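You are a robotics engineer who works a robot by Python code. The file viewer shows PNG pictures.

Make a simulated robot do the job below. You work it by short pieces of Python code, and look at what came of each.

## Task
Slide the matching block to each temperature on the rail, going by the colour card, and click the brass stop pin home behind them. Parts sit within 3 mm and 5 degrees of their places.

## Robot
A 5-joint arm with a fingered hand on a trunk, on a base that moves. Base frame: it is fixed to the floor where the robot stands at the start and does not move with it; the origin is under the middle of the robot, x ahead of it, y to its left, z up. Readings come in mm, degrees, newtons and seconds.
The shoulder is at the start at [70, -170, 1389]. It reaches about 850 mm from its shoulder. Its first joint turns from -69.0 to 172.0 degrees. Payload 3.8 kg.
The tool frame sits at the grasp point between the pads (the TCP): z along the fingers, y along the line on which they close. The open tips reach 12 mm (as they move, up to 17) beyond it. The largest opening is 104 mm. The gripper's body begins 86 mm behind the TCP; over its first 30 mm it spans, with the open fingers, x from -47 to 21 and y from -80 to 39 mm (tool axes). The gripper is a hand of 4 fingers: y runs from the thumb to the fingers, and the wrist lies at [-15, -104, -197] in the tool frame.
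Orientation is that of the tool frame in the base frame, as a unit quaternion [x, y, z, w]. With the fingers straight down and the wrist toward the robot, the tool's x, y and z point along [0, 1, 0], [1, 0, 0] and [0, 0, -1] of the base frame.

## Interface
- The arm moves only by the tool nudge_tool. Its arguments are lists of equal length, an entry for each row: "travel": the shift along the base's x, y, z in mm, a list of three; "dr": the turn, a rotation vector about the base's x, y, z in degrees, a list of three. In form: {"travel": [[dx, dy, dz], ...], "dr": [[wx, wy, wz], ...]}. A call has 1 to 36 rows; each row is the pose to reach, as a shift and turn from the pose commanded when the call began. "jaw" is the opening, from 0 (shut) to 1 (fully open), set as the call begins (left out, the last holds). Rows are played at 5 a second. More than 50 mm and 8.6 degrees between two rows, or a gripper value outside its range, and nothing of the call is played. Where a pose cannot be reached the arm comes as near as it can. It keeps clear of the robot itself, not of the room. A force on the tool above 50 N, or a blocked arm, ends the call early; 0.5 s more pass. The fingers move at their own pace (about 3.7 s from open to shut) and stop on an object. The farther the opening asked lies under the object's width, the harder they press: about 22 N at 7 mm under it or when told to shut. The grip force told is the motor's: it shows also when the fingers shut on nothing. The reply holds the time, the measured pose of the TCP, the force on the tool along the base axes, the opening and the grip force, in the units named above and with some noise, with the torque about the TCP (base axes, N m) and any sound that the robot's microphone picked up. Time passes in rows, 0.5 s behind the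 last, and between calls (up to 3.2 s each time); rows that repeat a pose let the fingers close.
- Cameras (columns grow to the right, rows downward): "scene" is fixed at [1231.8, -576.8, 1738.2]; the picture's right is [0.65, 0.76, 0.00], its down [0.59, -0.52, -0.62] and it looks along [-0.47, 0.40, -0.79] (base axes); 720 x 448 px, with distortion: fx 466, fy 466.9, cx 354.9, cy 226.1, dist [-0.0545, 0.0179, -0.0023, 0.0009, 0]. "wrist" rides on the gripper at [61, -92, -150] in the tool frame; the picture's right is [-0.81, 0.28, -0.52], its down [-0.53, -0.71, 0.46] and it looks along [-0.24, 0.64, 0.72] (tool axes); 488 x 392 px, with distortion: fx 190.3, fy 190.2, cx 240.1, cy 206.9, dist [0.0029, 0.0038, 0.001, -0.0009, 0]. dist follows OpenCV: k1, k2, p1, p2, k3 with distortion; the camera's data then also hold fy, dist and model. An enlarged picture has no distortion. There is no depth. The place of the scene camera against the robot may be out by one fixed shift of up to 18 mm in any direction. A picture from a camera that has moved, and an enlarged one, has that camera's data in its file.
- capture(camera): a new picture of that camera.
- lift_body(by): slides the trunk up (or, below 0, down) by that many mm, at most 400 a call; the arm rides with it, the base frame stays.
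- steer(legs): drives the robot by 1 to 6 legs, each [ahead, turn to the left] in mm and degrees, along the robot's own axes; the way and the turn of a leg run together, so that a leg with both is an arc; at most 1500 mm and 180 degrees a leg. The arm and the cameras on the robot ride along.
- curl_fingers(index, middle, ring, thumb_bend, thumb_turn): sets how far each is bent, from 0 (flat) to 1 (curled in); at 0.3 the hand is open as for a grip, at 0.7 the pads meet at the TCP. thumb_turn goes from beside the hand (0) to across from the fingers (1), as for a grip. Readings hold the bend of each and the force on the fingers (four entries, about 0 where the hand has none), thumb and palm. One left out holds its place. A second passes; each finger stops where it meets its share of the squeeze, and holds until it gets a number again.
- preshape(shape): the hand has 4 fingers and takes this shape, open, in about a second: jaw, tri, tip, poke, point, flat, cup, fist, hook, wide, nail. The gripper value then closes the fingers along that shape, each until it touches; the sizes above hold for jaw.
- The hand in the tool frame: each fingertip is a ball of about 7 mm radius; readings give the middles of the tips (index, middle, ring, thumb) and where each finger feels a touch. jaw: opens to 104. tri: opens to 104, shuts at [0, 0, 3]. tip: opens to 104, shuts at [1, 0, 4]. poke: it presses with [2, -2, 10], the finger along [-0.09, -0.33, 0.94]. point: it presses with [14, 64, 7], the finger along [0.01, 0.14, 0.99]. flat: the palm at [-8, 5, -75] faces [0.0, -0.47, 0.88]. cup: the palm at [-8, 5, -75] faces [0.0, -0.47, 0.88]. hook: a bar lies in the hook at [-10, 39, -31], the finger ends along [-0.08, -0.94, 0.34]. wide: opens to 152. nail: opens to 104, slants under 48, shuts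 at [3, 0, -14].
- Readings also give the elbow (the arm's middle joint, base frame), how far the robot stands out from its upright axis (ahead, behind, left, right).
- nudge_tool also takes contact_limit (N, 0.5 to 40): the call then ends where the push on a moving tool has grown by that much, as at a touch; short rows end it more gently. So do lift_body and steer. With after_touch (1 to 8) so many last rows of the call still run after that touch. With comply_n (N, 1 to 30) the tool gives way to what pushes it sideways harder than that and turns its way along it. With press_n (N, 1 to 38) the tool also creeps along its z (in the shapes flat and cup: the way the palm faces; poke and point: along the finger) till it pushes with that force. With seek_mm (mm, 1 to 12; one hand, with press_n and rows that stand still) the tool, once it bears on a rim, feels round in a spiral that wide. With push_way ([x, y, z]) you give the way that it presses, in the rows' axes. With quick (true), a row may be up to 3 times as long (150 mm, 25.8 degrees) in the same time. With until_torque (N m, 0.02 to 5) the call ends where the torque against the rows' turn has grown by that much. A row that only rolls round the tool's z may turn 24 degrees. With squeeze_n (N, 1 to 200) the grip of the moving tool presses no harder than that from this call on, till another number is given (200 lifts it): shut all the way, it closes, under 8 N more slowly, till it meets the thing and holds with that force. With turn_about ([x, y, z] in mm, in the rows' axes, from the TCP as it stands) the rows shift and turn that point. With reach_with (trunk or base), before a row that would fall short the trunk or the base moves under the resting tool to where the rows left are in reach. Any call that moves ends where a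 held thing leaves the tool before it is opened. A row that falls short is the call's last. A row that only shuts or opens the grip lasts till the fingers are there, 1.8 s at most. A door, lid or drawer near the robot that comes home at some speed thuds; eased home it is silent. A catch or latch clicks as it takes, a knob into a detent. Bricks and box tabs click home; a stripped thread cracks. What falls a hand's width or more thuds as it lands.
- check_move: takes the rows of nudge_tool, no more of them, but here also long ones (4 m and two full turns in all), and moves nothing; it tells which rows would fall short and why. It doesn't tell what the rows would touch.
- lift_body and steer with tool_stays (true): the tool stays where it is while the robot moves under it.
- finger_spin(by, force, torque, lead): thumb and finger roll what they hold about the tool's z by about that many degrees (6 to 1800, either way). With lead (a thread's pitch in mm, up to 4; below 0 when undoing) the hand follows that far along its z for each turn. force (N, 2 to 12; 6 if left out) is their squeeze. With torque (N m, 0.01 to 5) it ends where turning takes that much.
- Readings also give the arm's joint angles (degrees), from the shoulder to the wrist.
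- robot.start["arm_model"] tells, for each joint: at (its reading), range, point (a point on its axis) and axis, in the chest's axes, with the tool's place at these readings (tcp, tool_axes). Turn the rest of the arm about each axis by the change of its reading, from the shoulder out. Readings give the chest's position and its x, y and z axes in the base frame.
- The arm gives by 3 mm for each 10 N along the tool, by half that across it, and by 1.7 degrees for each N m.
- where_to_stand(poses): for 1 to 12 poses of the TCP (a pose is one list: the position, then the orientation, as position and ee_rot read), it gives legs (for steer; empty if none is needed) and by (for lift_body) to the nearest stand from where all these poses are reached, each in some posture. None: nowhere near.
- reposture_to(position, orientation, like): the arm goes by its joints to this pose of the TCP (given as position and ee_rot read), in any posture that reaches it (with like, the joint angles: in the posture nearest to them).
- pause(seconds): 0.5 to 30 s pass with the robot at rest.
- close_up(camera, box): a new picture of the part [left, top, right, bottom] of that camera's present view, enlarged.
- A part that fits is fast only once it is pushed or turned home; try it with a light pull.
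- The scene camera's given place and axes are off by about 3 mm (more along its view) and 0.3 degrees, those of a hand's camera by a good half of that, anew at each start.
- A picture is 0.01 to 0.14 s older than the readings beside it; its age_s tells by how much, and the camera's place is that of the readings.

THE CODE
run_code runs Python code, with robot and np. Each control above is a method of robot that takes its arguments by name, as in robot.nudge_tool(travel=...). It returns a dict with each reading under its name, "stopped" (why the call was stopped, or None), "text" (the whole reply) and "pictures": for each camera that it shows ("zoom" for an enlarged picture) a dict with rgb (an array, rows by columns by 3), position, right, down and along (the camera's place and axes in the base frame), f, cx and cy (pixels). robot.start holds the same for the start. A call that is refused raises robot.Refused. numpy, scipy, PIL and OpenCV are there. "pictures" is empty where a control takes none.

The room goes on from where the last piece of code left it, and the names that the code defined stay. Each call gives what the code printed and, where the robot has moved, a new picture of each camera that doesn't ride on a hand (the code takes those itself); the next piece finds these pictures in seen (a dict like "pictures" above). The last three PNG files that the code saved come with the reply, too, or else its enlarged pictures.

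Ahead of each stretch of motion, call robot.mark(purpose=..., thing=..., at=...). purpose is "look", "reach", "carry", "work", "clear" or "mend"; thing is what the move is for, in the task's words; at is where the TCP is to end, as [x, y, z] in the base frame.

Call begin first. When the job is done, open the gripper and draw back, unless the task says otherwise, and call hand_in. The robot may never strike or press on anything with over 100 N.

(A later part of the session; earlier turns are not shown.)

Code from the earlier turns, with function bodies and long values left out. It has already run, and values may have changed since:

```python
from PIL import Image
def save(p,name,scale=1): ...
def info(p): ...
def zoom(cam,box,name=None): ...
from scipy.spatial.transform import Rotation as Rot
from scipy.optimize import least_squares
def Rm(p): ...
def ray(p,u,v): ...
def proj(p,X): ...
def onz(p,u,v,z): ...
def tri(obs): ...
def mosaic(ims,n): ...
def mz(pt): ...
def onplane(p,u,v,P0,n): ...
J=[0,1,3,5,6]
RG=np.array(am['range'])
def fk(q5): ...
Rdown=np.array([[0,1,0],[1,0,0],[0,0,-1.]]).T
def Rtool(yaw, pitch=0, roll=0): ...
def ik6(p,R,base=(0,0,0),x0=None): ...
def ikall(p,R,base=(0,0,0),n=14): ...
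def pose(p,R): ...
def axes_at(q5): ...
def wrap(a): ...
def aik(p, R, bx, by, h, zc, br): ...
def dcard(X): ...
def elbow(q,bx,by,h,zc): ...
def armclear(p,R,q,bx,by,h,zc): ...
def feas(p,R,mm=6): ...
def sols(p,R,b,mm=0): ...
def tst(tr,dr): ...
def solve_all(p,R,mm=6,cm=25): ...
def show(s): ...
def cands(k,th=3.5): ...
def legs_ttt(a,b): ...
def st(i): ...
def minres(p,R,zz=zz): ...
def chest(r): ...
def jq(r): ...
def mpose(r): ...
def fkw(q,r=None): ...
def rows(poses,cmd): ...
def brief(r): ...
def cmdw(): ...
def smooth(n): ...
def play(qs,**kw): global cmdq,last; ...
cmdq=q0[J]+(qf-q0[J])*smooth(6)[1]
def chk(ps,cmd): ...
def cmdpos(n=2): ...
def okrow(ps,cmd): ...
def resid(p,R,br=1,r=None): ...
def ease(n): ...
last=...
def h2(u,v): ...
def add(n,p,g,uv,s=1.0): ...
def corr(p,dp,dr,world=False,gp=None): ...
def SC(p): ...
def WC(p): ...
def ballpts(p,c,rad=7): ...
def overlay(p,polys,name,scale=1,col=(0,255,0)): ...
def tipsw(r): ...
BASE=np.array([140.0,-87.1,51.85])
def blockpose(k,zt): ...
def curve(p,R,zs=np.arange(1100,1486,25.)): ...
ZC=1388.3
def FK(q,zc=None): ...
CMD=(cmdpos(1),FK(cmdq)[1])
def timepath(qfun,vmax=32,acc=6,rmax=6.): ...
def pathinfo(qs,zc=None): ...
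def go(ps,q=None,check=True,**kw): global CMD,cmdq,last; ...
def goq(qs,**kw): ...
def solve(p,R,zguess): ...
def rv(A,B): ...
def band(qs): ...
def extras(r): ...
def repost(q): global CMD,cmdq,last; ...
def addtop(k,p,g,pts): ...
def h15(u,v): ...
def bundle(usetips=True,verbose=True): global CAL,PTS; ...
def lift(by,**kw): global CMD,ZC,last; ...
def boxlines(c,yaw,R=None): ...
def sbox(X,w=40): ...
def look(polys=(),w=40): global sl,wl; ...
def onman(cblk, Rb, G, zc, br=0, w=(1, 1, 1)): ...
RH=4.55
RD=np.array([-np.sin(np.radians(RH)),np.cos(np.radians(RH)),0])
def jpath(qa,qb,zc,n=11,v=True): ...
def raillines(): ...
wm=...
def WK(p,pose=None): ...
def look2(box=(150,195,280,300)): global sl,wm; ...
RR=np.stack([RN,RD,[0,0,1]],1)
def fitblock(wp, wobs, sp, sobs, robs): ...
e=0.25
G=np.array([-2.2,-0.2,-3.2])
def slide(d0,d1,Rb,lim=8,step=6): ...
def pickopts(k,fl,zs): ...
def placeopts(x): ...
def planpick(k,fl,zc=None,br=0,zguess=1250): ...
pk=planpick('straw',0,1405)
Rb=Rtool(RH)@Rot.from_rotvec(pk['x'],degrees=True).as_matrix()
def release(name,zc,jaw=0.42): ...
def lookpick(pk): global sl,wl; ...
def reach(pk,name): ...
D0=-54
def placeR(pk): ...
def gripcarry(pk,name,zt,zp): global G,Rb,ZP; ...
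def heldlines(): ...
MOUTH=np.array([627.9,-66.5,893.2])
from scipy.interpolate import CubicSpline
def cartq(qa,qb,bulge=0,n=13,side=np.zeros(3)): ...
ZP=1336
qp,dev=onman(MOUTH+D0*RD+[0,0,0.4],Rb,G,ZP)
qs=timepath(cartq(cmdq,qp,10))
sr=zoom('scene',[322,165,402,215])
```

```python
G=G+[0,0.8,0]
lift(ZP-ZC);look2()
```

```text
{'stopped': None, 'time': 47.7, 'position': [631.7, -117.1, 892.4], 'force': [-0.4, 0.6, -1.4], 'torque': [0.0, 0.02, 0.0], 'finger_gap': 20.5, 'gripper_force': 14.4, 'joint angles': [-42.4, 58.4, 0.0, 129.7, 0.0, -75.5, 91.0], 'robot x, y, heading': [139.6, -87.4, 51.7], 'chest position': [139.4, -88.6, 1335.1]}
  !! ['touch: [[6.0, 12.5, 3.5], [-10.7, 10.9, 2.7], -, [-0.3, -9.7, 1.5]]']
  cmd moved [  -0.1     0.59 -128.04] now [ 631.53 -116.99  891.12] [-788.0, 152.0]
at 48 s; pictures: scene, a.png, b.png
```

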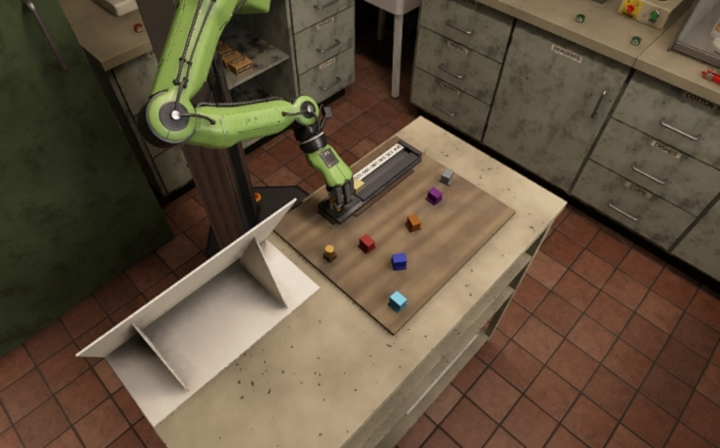

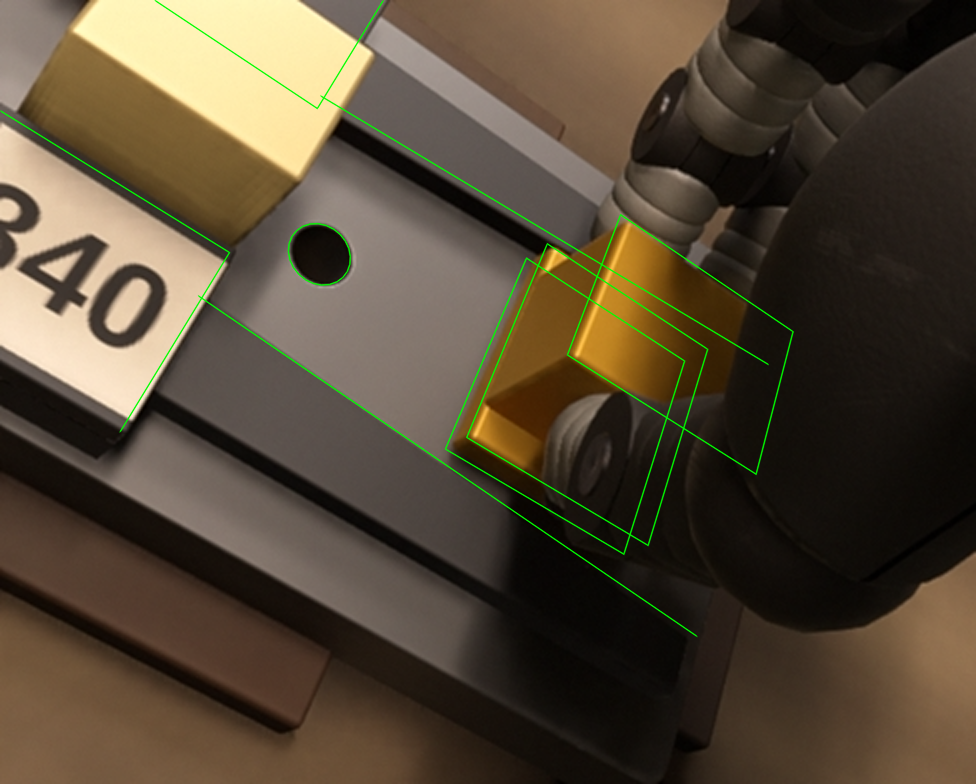

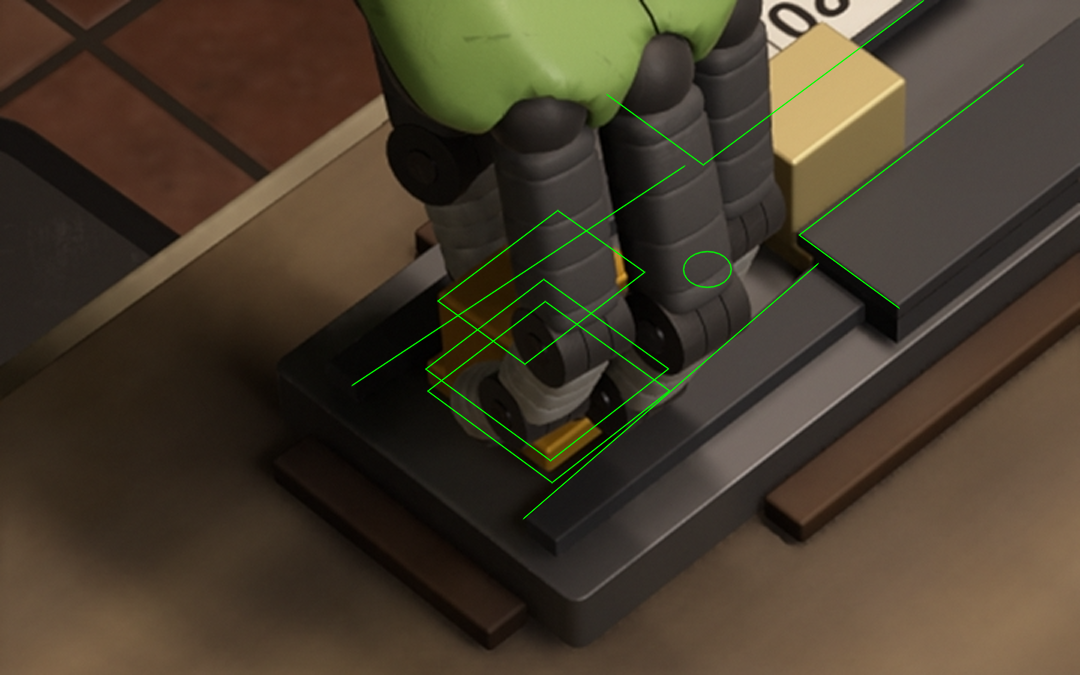

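```python
TFR,TFL,FFL,FFR,JFL=(11-e,15-e,-e),(-11+e,15-e,-e),(-16+e,15-e,-22-e),(16-e,15-e,-22-e),(-11,15-e,-22)
TRL,FRR,FRL=(-11+e,-15+e,-e),(16-e,-15+e,-22-e),(-16+e,-15+e,-22-e)
x=fitblock(wm,[(TFR,(626,221)),(TFL,(575,357)),(FFL,(472,438)),(FFR,(552,247)),(JFL,(486,404))],sl,[(TRL,(440,293)),(FRR,(549,452)),(FRL,(428,362))],[('hole',(321,256)),('lipLi',(232,256))])
print('offset from model',RR.T@x[:3],'model top',RR.T@(CMD[0]+CMD[1]@G-MOUTH))
if np.abs(x[:3]).max()<2.2:
    G=G+CMD[1].T@x[:3]
    robot.mark(purpose='work',thing='straw block (220)',at=(MOUTH+15*RD-Rb@G).tolist())
    slide(-54,15,Rb);print(last['finger forces']);look2()
```

```text
top (n,s,z) [ -0.1  -53.11   2.77] foot [  0.7  -52.9    2.78] rot [ 0.43 -1.64  0.29] cam [0.2  0.57 0.41] rms 0.4855391821107557
offset from model [-0.43  0.18  1.58] model top [  0.33 -53.28   1.19]
max lean [1.52 0.73 0.48]
{'stopped': None, 'time': 50.8, 'position': [627.2, -47.9, 889.0], 'force': [-0.3, -0.5, 0.6], 'torque': [-0.01, 0.01, -0.02], 'finger_gap': 20.4, 'gripper_force': 14.3, 'joint angles': [-23.8, 38.1, 0.0, 127.5, 0.0, -85.7, 66.9], 'robot x, y, heading': [139.6, -87.4, 51.7], 'chest position': [139.2, -88.7, 1335.1]}
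  !! ['touch: [[5.6, 11.0, 3.0], [-11.1, 10.4, 3.4], -, [-0.6, -10.7, 1.8]]']
[6.1, 4.2, 0.0, 0.0, 10.8, 0.0]
at 51 s; pictures: scene, a.png, b.png
```

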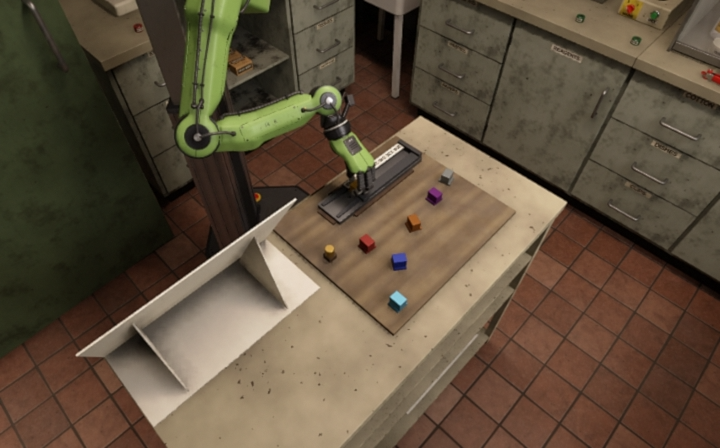

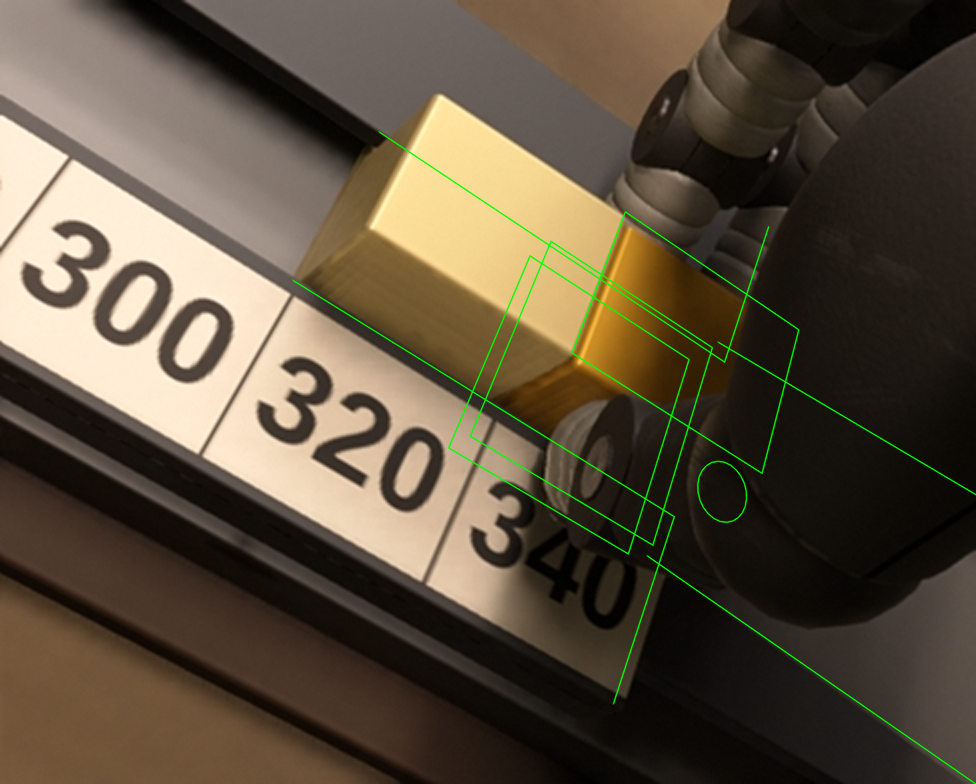

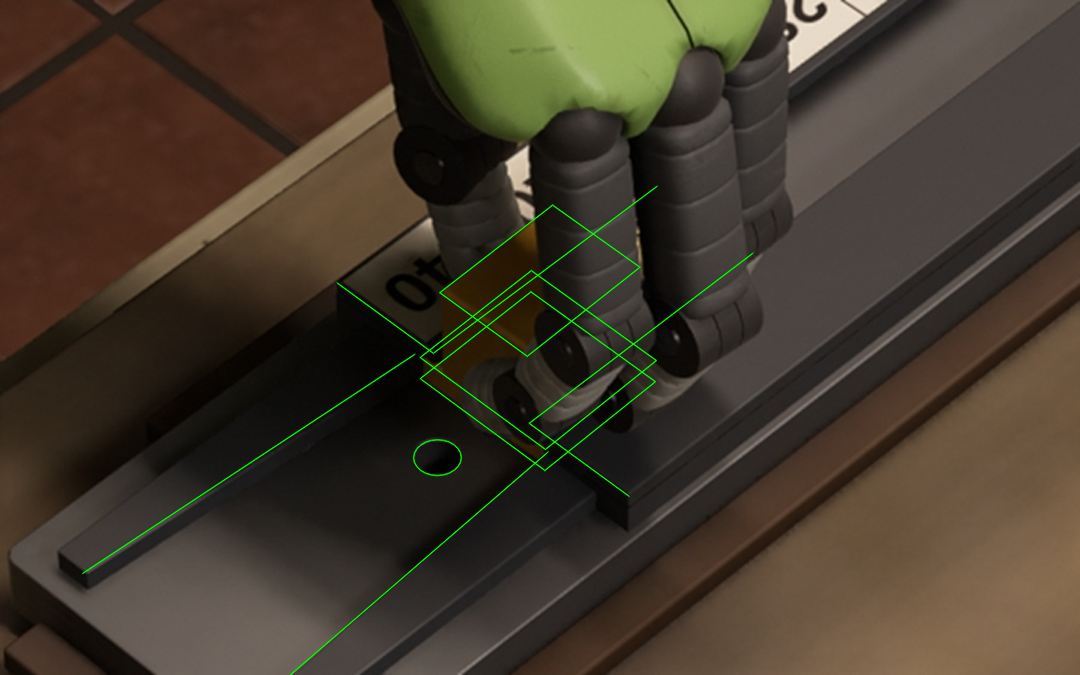

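```python
pk_next=planpick('brown',0);print(pk_next)
jpath(cmdq,pk_next['q'],1392)
qp,_=onman(MOUTH+D0*RD,placeR(pk_next),pk_next['G'],1356);jpath(pk_next['q'],qp,1402)
```

```text
{'k': 'brown', 'c': array([792.02, -16.3 , 878.6 ]), 'yaw': np.float64(69.59203621970265), 'q': array([-50.56, 109.45,  91.02,  10.21,  95.46]), 'zc': np.float64(1238.0069756757027), 'x': array([0., 0., 0.]), 'G': array([-2.6 , -0.06, -2.73]), 'p': array([789.6 , -15.34, 875.87])}
[[627.0, -49.0, 944.0], [663.0, -59.0, 945.0], [696.0, -66.0, 949.0], [725.0, -69.0, 956.0], [749.0, -69.0, 965.0], [768.0, -66.0, 975.0], [783.0, -60.0, 986.0], [792.0, -51.0, 997.0], [796.0, -40.0, 1008.0], [795.0, -28.0, 1019.0], [790.0, -15.0, 1030.0]]
rows 31 lowest tip 930 clear 109 max tilt 14
[[790.0, -15.0, 1040.0], [784.0, -29.0, 1023.0], [777.0, -41.0, 1007.0], [767.0, -53.0, 993.0], [754.0, -65.0, 980.0], [739.0, -76.0, 969.0], [722.0, -86.0, 959.0], [702.0, -95.0, 951.0], [681.0, -104.0, 944.0], [657.0, -111.0, 939.0], [632.0, -118.0, 937.0]]
rows 31 lowest tip 924 clear 111 max tilt 6
at 51 s; pictures: none, as the robot has not moved
```

```python
def travel(q,bulge=10):
    try: return repost(q)
    except robot.Refused as ex:
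        print('refused:',ex);return False
def reach(pk,name):
    robot.mark(purpose='reach',thing=name,at=pk['p'].tolist())
    ok=travel(pk['q']) and np.linalg.norm(mpose(last)[0]-CMD[0])<4.5 and lift(pk['zc']-ZC)
    lookpick(pk);return ok
pk=pk_next
if release('straw block (220)',1392): reach(pk,'brown block (240)')
```

```text
{'stopped': None, 'time': 52.3, 'position': [627.5, -48.3, 888.7], 'force': [-0.1, 0.3, 2.4], 'torque': [0.01, -0.1, -0.01], 'finger_gap': 46.8, 'gripper_force': 0.1, 'joint angles': [-23.9, 38.2, 0.0, 127.4, 0.0, -85.5, 67.0], 'robot x, y, heading': [139.6, -87.4, 51.7], 'chest position': [139.2, -88.7, 1335.2]}
  !! ['mean force: [-0.18, -0.19, 1.66]', 'touch: [[9.8, 38.7, 12.4], -, -, -]']
{'stopped': None, 'time': 53.6, 'position': [626.3, -49.0, 944.1], 'force': [0.2, -0.1, -0.1], 'torque': [0.0, -0.02, 0.04], 'finger_gap': 43.4, 'gripper_force': 0.0, 'joint angles': [-23.8, 38.1, 0.0, 127.5, 0.0, -85.7, 66.9], 'robot x, y, heading': [139.6, -87.4, 51.7], 'chest position': [139.9, -86.1, 1390.1]}
  cmd moved [ 0.08  0.89 55.66] now [626.64 -48.29 944.21] [-843.0, 97.0]
{'stopped': None, 'time': 56.8, 'position': [790.1, -14.3, 1030.1], 'force': [-1.4, 0.5, -0.3], 'torque': [-0.02, 0.04, 0.04], 'finger_gap': 43.4, 'gripper_force': 0.2, 'joint angles': [-50.7, 109.8, 0.0, 91.2, 0.0, 9.9, 95.9], 'robot x, y, heading': [139.6, -87.4, 51.7], 'chest position': [139.4, -85.8, 1391.1]}
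  err [ 0.5   1.04 -0.06] [-0.22  0.04 -0.23] [-0.14  0.35  0.18 -0.31  0.44]
{'stopped': None, 'time': 59.1, 'position': [791.2, -13.4, 875.2], 'force': [0.8, -0.2, 0.2], 'torque': [0.02, -0.02, -0.07], 'finger_gap': 43.4, 'gripper_force': 0.1, 'joint angles': [-50.4, 109.7, 0.0, 91.0, 0.0, 10.2, 95.6], 'robot x, y, heading': [139.6, -87.4, 51.7], 'chest position': [139.8, -86.3, 1236.8]}
  cmd moved [   0.32    0.33 -154.75] now [789.92 -15.01 875.42] [-689.0, 251.0]
at 59 s; pictures: scene, a.png, b.png
```

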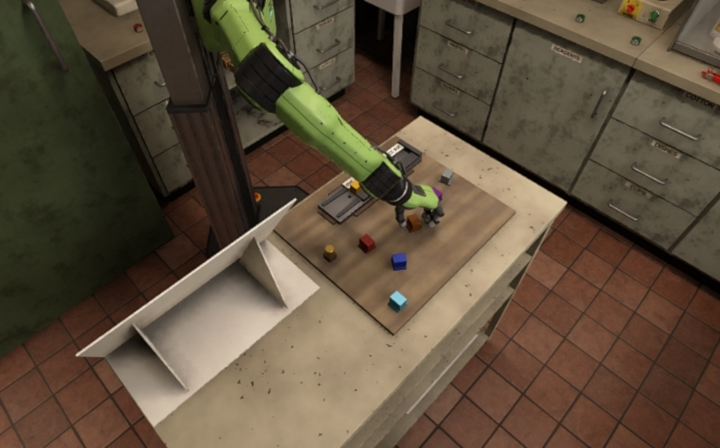

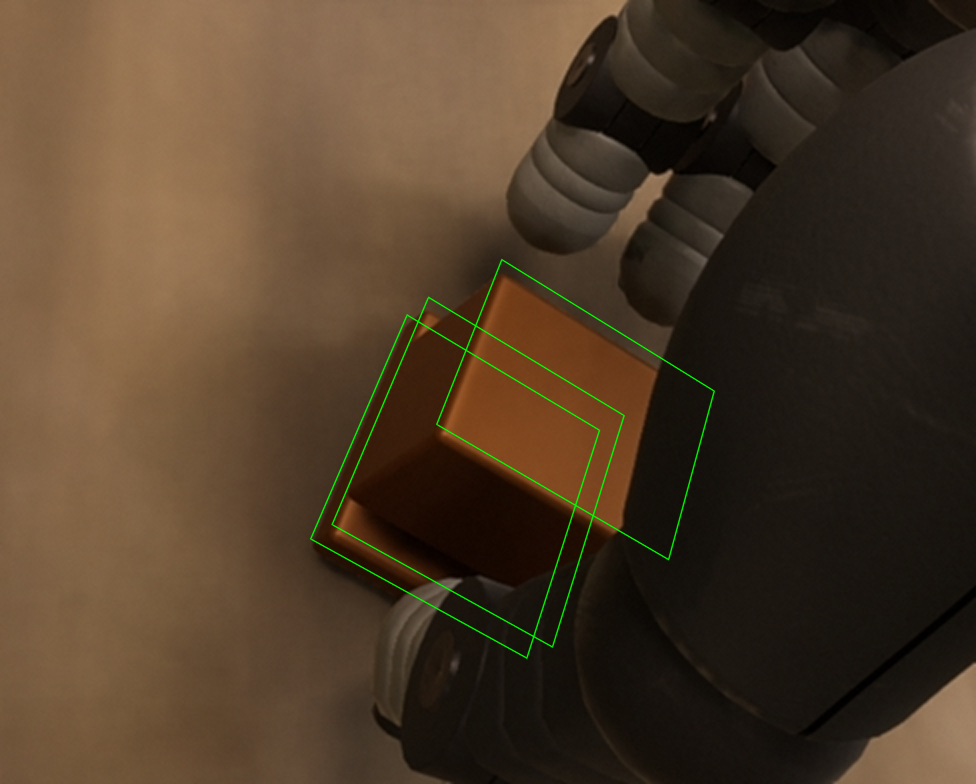

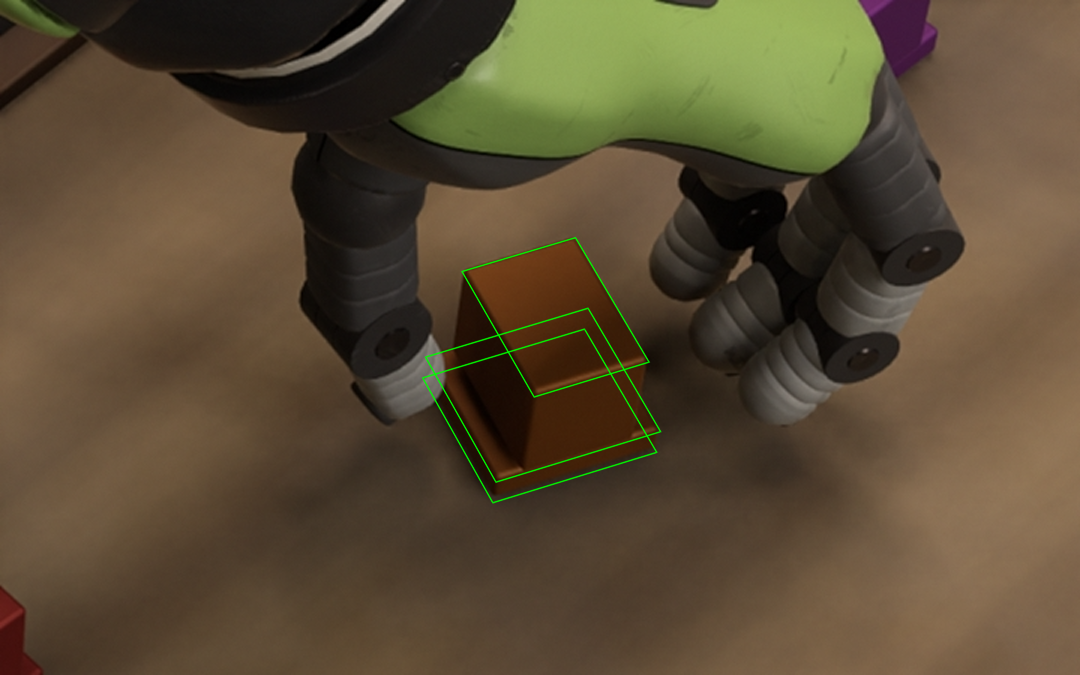

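```python
def gripcarry(pk,name,zt,zp,down=True,mover=None):
    global G,Rb,ZP,qp
    go([CMD],cmdq,check=False,jaw=0.13,squeeze_n=14);print(last['finger forces'])
    ff=last['finger forces']
    if not(17<last['finger_gap']<25 and ff[0]>1.5 and ff[1]>1.5): print('bad grip');lookpick(pk);return False
    G=CMD[1].T@(pk['c']-CMD[0])+[0,0,-0.6];G[1]=0.2;Rb=placeR(pk);ZP=zp
    qp,dev=onman(MOUTH+D0*RD+[0,0,0.6],Rb,G,zp)
    robot.mark(purpose='carry',thing=name,at=FK(qp,zp)[0].tolist())
    ok=lift(zt-ZC) and (mover or travel)(qp)
    ok=ok and 17<last['finger_gap']<25 and np.linalg.norm(mpose(last)[0]-CMD[0])<3.5
    if ok and down: ok=lift(zp-ZC)
    look2();return ok
gripcarry(pk,'brown block (240)',1402,1356)
```

```text
{'stopped': None, 'time': 60.4, 'position': [790.7, -14.0, 875.0], 'force': [0.7, -0.8, 0.0], 'torque': [0.0, 0.01, -0.03], 'finger_gap': 17.4, 'gripper_force': 14.0, 'joint angles': [-50.5, 109.6, 0.0, 91.0, 0.0, 10.1, 95.5], 'robot x, y, heading': [139.6, -87.4, 51.7], 'chest position': [140.2, -86.5, 1236.7]}
  !! ['mean force: [-0.06, 0.04, 0.0]', 'touch: [[4.9, 10.2, 4.7], [-10.8, 10.0, 3.8], -, [0.7, -11.8, 2.2]]']
[7.8, 3.8, 0.0, 0.0, 12.0, 0.0]
{'stopped': None, 'time': 62.9, 'position': [789.4, -15.1, 1037.9], 'force': [0.5, -0.7, -1.0], 'torque': [0.02, 0.0, -0.01], 'finger_gap': 16.9, 'gripper_force': 11.0, 'joint angles': [-50.4, 109.4, 0.0, 91.2, 0.0, 10.1, 95.4], 'robot x, y, heading': [139.6, -87.4, 51.7], 'chest position': [142.0, -88.2, 1400.5]}
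  !! ['touch: [[5.4, 8.9, 3.8], [-10.6, 9.2, 3.7], -, [0.0, -12.3, 2.0]]']
  cmd moved [  0.02   0.14 164.08] now [ 789.94  -14.86 1039.49] [-853.0, 87.0]
{'stopped': None, 'time': 65.8, 'position': [631.8, -117.6, 934.9], 'force': [-0.7, 0.7, -0.9], 'torque': [-0.02, -0.02, 0.0], 'finger_gap': 16.8, 'gripper_force': 9.9, 'joint angles': [-44.2, 58.1, 0.0, 125.6, 0.0, -67.0, 93.9], 'robot x, y, heading': [139.6, -87.4, 51.7], 'chest position': [140.4, -86.6, 1400.1]}
  !! ['touch: [[6.0, 10.5, 3.4], [-10.4, 10.0, 3.9], -, [0.4, -12.1, 3.0]]']
  err [ 0.12  0.26 -0.89] [-0.02 -0.02  0.17] [-0.03  0.15  0.28 -0.17  0.02]
at 66 s; pictures: scene, a.png, b.png
```

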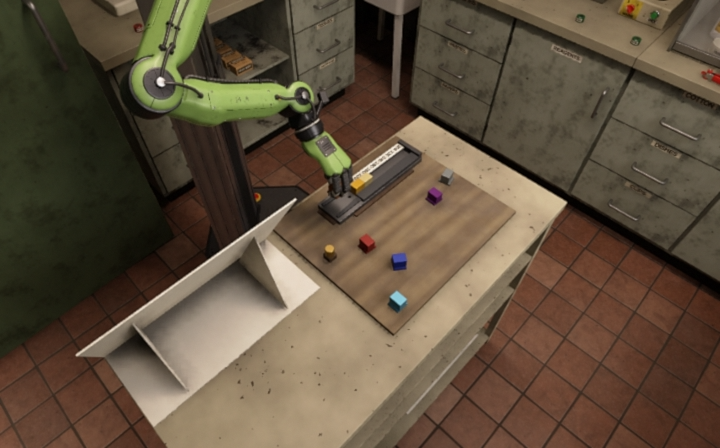

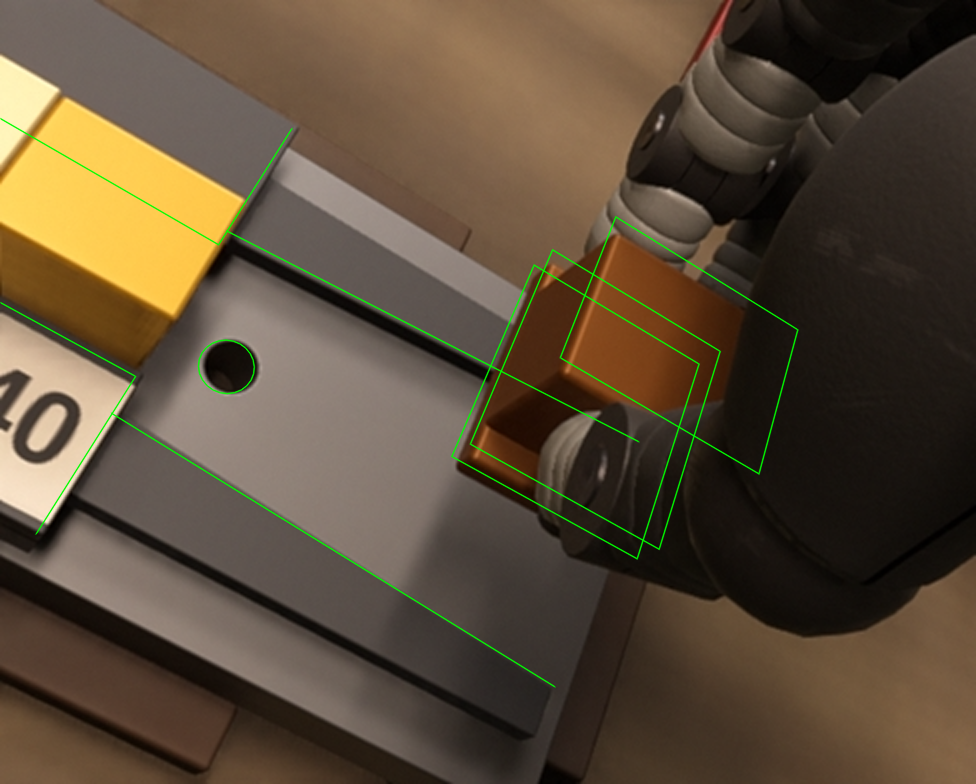

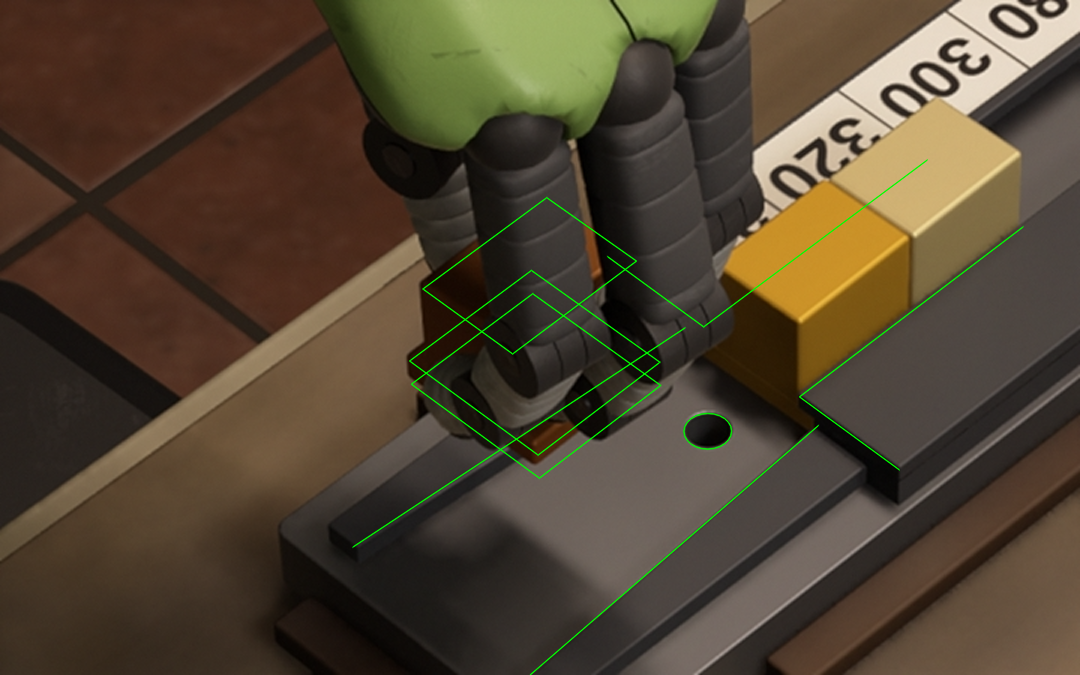

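```python
G[1]=-1.2
lift(ZP-ZC);look2()
def bright(g=0.65):
    for n in ('a.png','b.png'):
        im=np.array(Image.open(n));Image.fromarray(((im/255.)**g*255).astype('uint8')).save(n)
def rawlook():
    save(wm,'a.png',2);save(sl,'b.png',1.5);bright()
rawlook()
```

```text
{'stopped': None, 'time': 66.9, 'position': [631.3, -116.8, 890.6], 'force': [0.2, -0.4, -1.9], 'torque': [0.01, -0.01, -0.01], 'finger_gap': 16.8, 'gripper_force': 10.5, 'joint angles': [-44.1, 58.0, 0.0, 125.5, 0.0, -66.9, 93.6], 'robot x, y, heading': [139.6, -87.4, 51.7], 'chest position': [140.3, -87.0, 1356.0]}
  !! ['touch: [[5.2, 9.1, 3.8], [-10.7, 10.0, 4.2], -, [-0.2, -11.8, 3.4]]']
  cmd moved [ -0.    -0.04 -45.7 ] now [ 631.67 -117.91  890.09] [-808.0, 132.0]
at 67 s; pictures: scene, a.png, b.png
```

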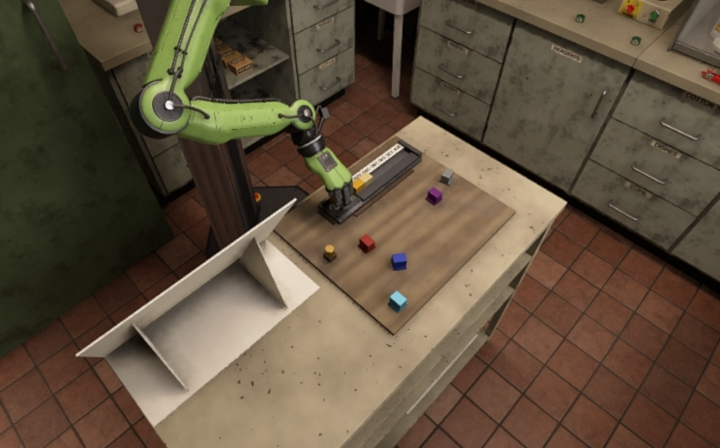

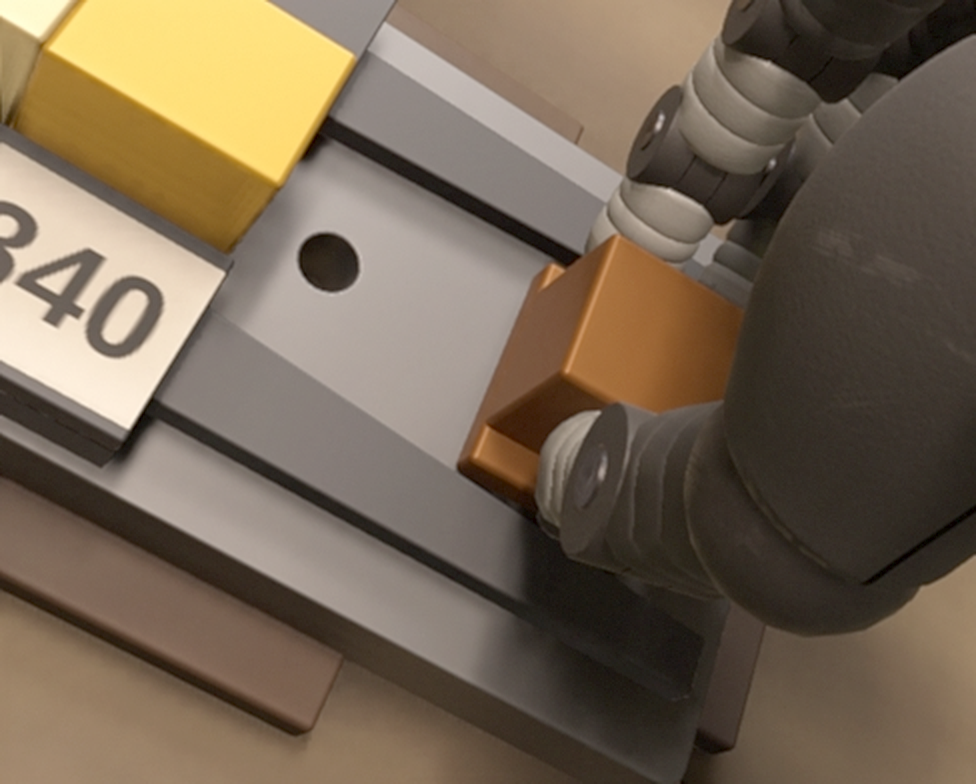

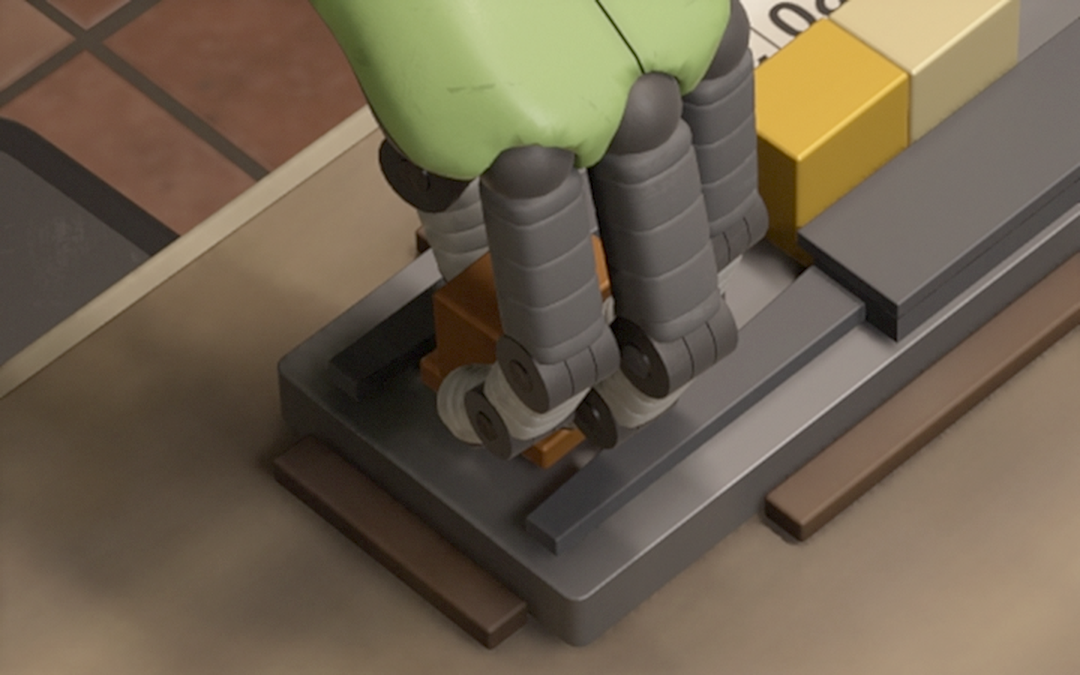

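```python
x=fitblock(wm,[(TFR,(615,235)),(TFL,(566,373)),(FFL,(471,459)),(FFR,(553,263)),(JFL,(486,424))],sl,[(TRL,(435,293)),(FRR,(545,449)),(FRL,(421,360))],[('hole',(329,262.5)),('lipLi',(233,262))])
print('offset from model',RR.T@x[:3],'model top',RR.T@(CMD[0]+CMD[1]@G-MOUTH),G+CMD[1].T@x[:3])
```

```text
top (n,s,z) [ -1.89 -53.15   1.77] foot [ -1.53 -52.85   1.77] rot [ 0.62 -0.75  1.48] cam [ 0.33  1.32 -0.04] rms 0.7962597611927372
offset from model [-0.36  0.82  1.11] model top [ -1.53 -53.98   0.66] [-1.59 -1.55 -4.9 ]
at 67 s; pictures: none, as the robot has not moved
```

```python
MOUTH[2]=893.7
def doslide(x,name,d1=15,lim=8):
    global G,Rb
    G=G+CMD[1].T@x[:3];Rb=Rot.from_euler('z',-0.6*x[5],degrees=True).as_matrix()@Rb
    robot.mark(purpose='work',thing=name,at=(MOUTH+d1*RD-Rb@G).tolist())
    ok=slide(float(RD@(CMD[0]+CMD[1]@G-MOUTH)),d1,Rb,lim);print(last['finger forces']);look2();return ok
doslide(x,'brown block (240)')
pk_next=planpick('purple',0);print(pk_next)
jpath(cmdq,pk_next['q'],1400)
qp,_=onman(MOUTH+D0*RD,placeR(pk_next),pk_next['G'],1356);jpath(pk_next['q'],qp,1402)
print(elbow(pk_next['q'],*BASE,pk_next['zc']),armclear(*FK(pk_next['q'],pk_next['zc']),pk_next['q'],*BASE,pk_next['zc']))
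```

```text
max lean [0.8  0.28 0.19]
{'stopped': None, 'time': 70.1, 'position': [626.9, -49.3, 888.3], 'force': [-0.4, -0.3, -0.2], 'torque': [0.02, -0.01, -0.01], 'finger_gap': 17.5, 'gripper_force': 13.2, 'joint angles': [-26.4, 38.5, 0.0, 124.2, 0.0, -78.1, 71.3], 'robot x, y, heading': [139.6, -87.4, 51.7], 'chest position': [140.0, -87.2, 1356.1]}
  !! ['touch: [[5.6, 10.0, 3.8], [-11.3, 9.4, 4.0], -, [0.4, -12.7, 1.4]]']
[7.5, 2.9, 0.0, 0.0, 10.8, 0.1]
{'k': 'purple', 'c': array([765.64,  84.71, 878.6 ]), 'yaw': np.float64(91.3329496883797), 'q': array([-41.84, 126.69,  90.89,  27.63,  96.95]), 'zc': np.float64(1119.6155717354866), 'x': array([0., 0., 0.]), 'G': array([-2.63, -0.08, -2.75]), 'p': array([763.  ,  84.73, 875.85])}
[[628.0, -50.0, 933.0], [676.0, -51.0, 948.0], [717.0, -47.0, 968.0], [751.0, -38.0, 991.0], [775.0, -24.0, 1016.0], [792.0, -7.0, 1041.0], [800.0, 12.0, 1066.0], [800.0, 31.0, 1090.0], [794.0, 51.0, 1113.0], [781.0, 69.0, 1135.0], [763.0, 85.0, 1156.0]]
rows 31 lowest tip 920 clear 137 max tilt 18
[[763.0, 85.0, 1158.0], [770.0, 69.0, 1129.0], [773.0, 51.0, 1101.0], [772.0, 32.0, 1074.0], [766.0, 12.0, 1049.0], [756.0, -10.0, 1025.0], [741.0, -32.0, 1003.0], [722.0, -55.0, 982.0], [697.0, -77.0, 964.0], [667.0, -98.0, 949.0], [632.0, -118.0, 937.0]]
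rows 31 lowest tip 925 clear 132 max tilt 10
(array([ 627.75, -181.09, 1250.96]), array([ 316.32, -136.71, 1119.62])) 128.076459335329
at 70 s; pictures: scene, a.png, b.png
```

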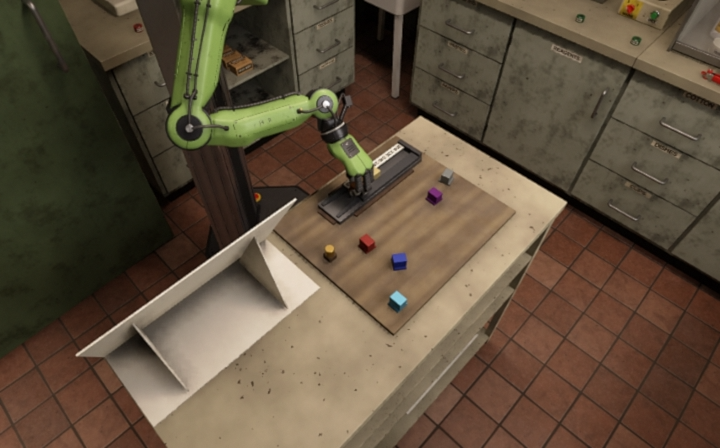

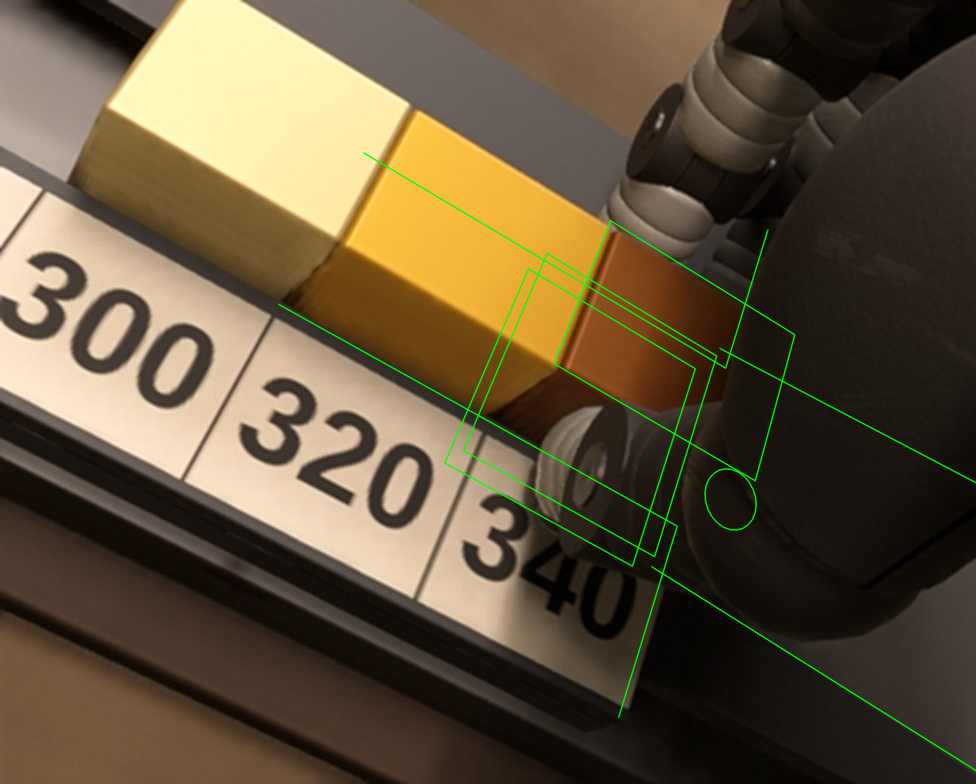

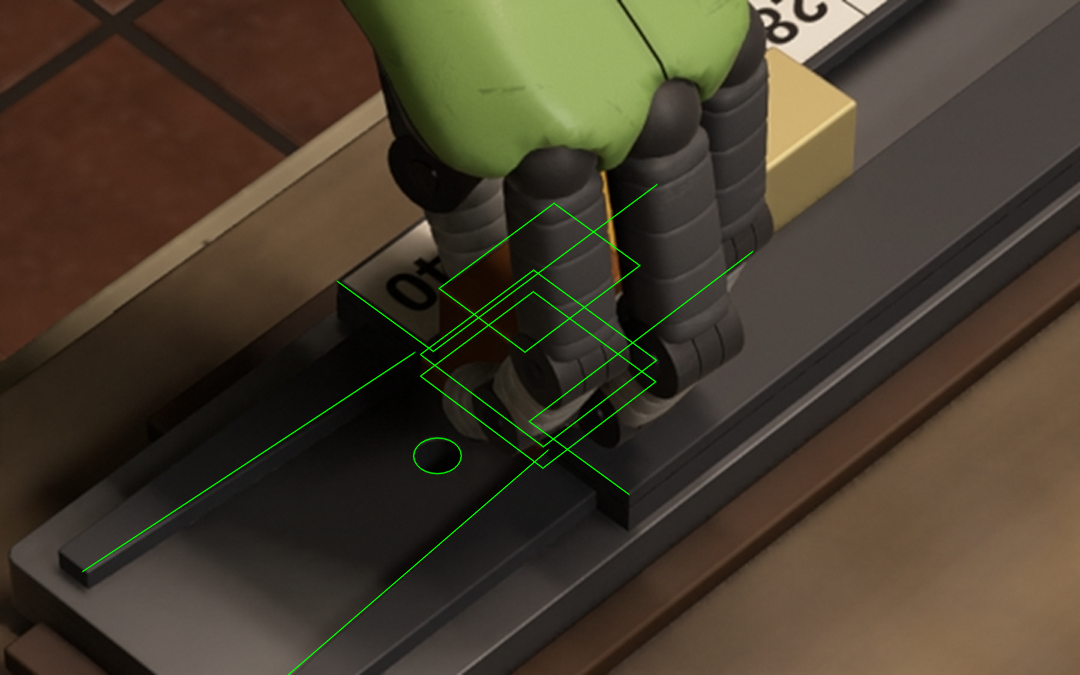

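```python
def planpick2(*a,**k):
    pk=planpick(*a,**k);pk['zc']=pk['zc']+0.8;pk['p']=pk['p']+[0,0,0.8];return pk
pk=planpick2('purple',0)
if release('brown block (240)',1402): reach(pk,'violet block (280)')
```

```text
{'stopped': None, 'time': 71.7, 'position': [626.7, -49.2, 888.4], 'force': [-0.1, 0.3, 0.8], 'torque': [0.01, 0.01, -0.01], 'finger_gap': 44.1, 'gripper_force': 0.1, 'joint angles': [-26.4, 38.5, 0.0, 124.2, 0.0, -78.1, 71.4], 'robot x, y, heading': [139.6, -87.4, 51.7], 'chest position': [139.9, -87.1, 1356.1]}
  !! ['mean force: [-0.06, -0.41, 0.5]', 'touch: [-, [-9.6, 27.8, 11.7], -, -]']
{'stopped': None, 'time': 72.8, 'position': [628.4, -50.2, 934.9], 'force': [-0.4, 0.8, -0.2], 'torque': [-0.05, -0.01, 0.0], 'finger_gap': 44.0, 'gripper_force': 0.1, 'joint angles': [-26.4, 38.5, 0.0, 124.2, 0.0, -78.2, 71.3], 'robot x, y, heading': [139.6, -87.4, 51.7], 'chest position': [139.5, -87.3, 1399.9]}
  cmd moved [-0.57 -0.01 46.  ] now [627.83 -49.83 934.92] [-854.0, 86.0]
{'stopped': None, 'time': 76.6, 'position': [764.4, 84.2, 1158.1], 'force': [0.3, -0.4, -0.1], 'torque': [0.0, -0.03, 0.0], 'finger_gap': 44.0, 'gripper_force': 0.1, 'joint angles': [-41.9, 126.7, 0.0, 91.1, 0.0, 27.3, 97.1], 'robot x, y, heading': [139.6, -87.4, 51.7], 'chest position': [141.0, -87.3, 1402.7]}
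  err [ 1.4  -0.53 -0.05] [ 0.01 -0.11 -0.09] [-0.06  0.01  0.21 -0.33  0.15]
{'stopped': None, 'time': 80.1, 'position': [764.1, 85.7, 877.7], 'force': [0.0, -0.2, -0.4], 'torque': [-0.01, 0.0, -0.04], 'finger_gap': 44.0, 'gripper_force': 0.1, 'joint angles': [-41.7, 126.9, 0.0, 90.9, 0.0, 27.6, 97.3], 'robot x, y, heading': [139.6, -87.4, 51.7], 'chest position': [139.6, -86.9, 1120.4]}
  cmd moved [   0.04   -0.13 -281.53] now [763.05  84.6  876.63] [-572.0, 368.0]
at 80 s; pictures: scene, a.png, b.png
```

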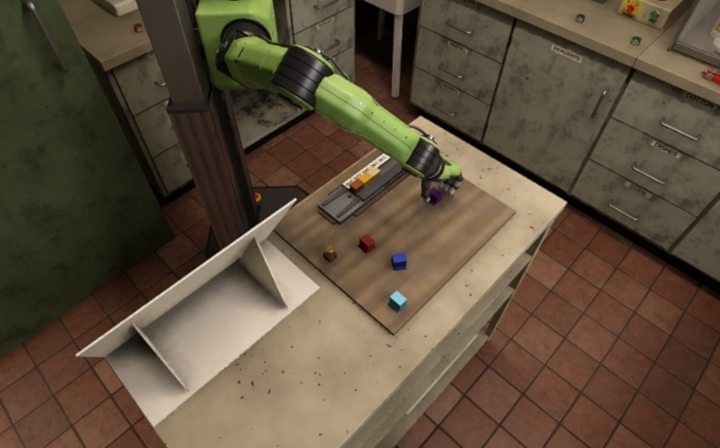

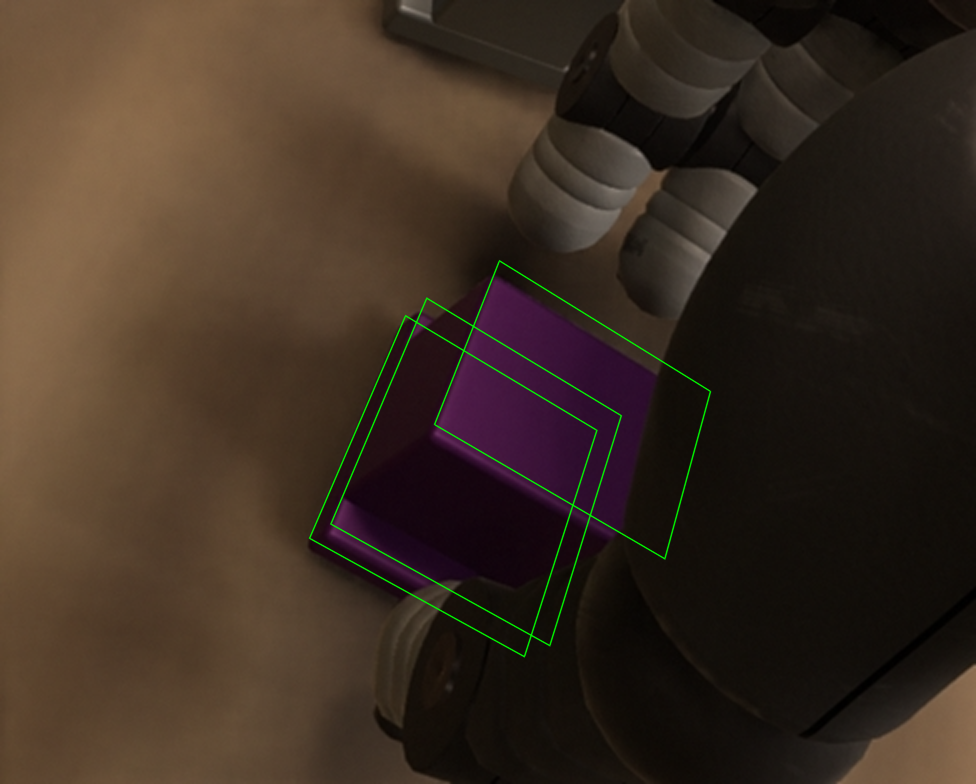

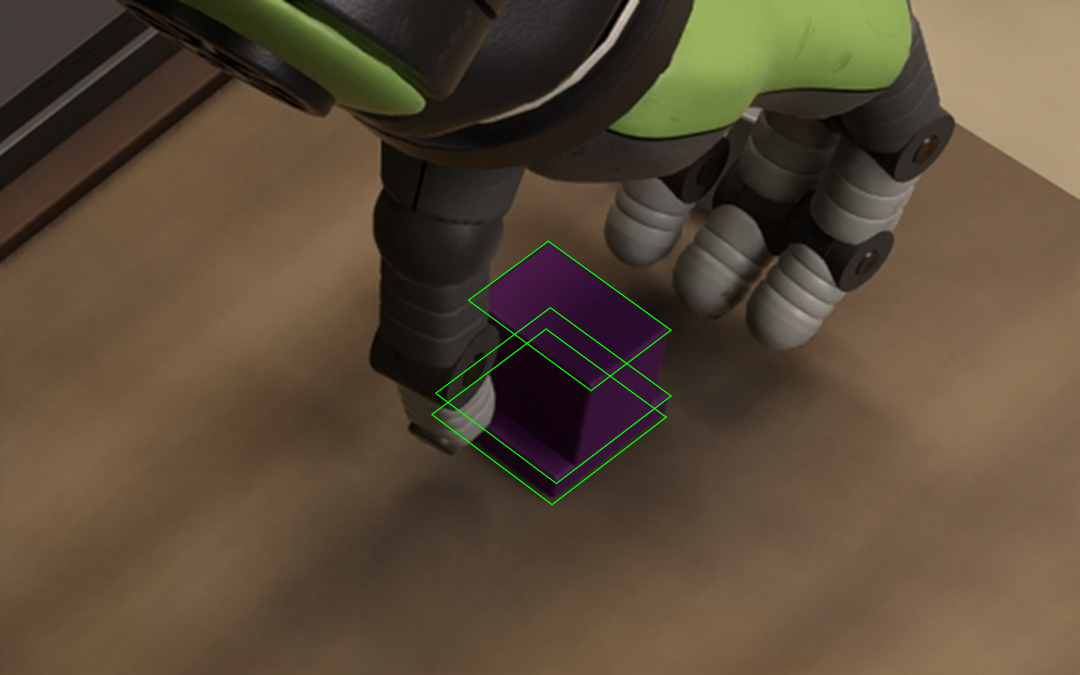

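```python
def touchmid(r):
    t=r.get('touch')
    try: return ((t[0][1]+t[1][1])/2+t[3][1])/2
    except Exception: print('touch?',t);return 0.
def gripcarry(pk,name,zt,zp,down=True,mover=None):
    global G,Rb,ZP,qp
    go([CMD],cmdq,check=False,jaw=0.11,squeeze_n=14);print(last['finger forces'])
    ff=last['finger forces']
    if not(15.5<last['finger_gap']<25 and ff[0]>1.5 and ff[1]>1.5): print('bad grip');lookpick(pk);return False
    G=CMD[1].T@(pk['c']-CMD[0])+[0.5,0,-1.0];G[1]=np.clip(touchmid(last)-0.4,-2,1.5);Rb=placeR(pk);ZP=zp;print('G',G)
    qp,dev=onman(MOUTH+D0*RD+[0,0,0.5],Rb,G,zp)
    robot.mark(purpose='carry',thing=name,at=FK(qp,zp)[0].tolist())
    ok=lift(zt-ZC) and (mover or travel)(qp)
    ok=ok and 15.5<last['finger_gap']<25 and np.linalg.norm(mpose(last)[0]-CMD[0])<3.5
    if ok and down: ok=lift(zp-ZC)
    look2();rawlook();return ok
gripcarry(pk,'violet block (280)',1402,1356)
```

```text
{'stopped': None, 'time': 81.4, 'position': [763.2, 86.7, 876.5], 'force': [-0.8, 0.6, -0.5], 'torque': [-0.01, 0.01, 0.05], 'finger_gap': 18.3, 'gripper_force': 14.3, 'joint angles': [-41.8, 126.7, 0.0, 91.0, 0.0, 27.4, 97.1], 'robot x, y, heading': [139.6, -87.4, 51.7], 'chest position': [140.2, -86.7, 1120.7]}
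  !! ['mean force: [-0.01, 0.06, 0.07]', 'touch: [[6.1, 10.8, 3.6], [-11.2, 11.2, 4.2], -, [-0.5, -10.7, 2.1]]']
[7.6, 3.6, 0.0, 0.0, 11.2, 0.0]
G [-2.09 -0.25 -2.97]
{'stopped': None, 'time': 84.9, 'position': [762.7, 84.4, 1157.2], 'force': [-0.2, -0.5, -0.6], 'torque': [-0.02, -0.04, 0.01], 'finger_gap': 16.4, 'gripper_force': 14.4, 'joint angles': [-41.9, 126.6, 0.0, 91.1, 0.0, 27.4, 97.0], 'robot x, y, heading': [139.6, -87.4, 51.7], 'chest position': [139.4, -87.1, 1402.7]}
  !! ['touch: [[6.0, 9.7, 4.4], [-10.9, 10.4, 4.2], -, [-0.1, -11.7, 3.1]]']
  cmd moved [ -0.16   0.   281.55] now [ 762.89   84.6  1158.17] [-854.0, 86.0]
refused: it found no way there; nothing moved
at 85 s; pictures: scene, a.png, b.png
```

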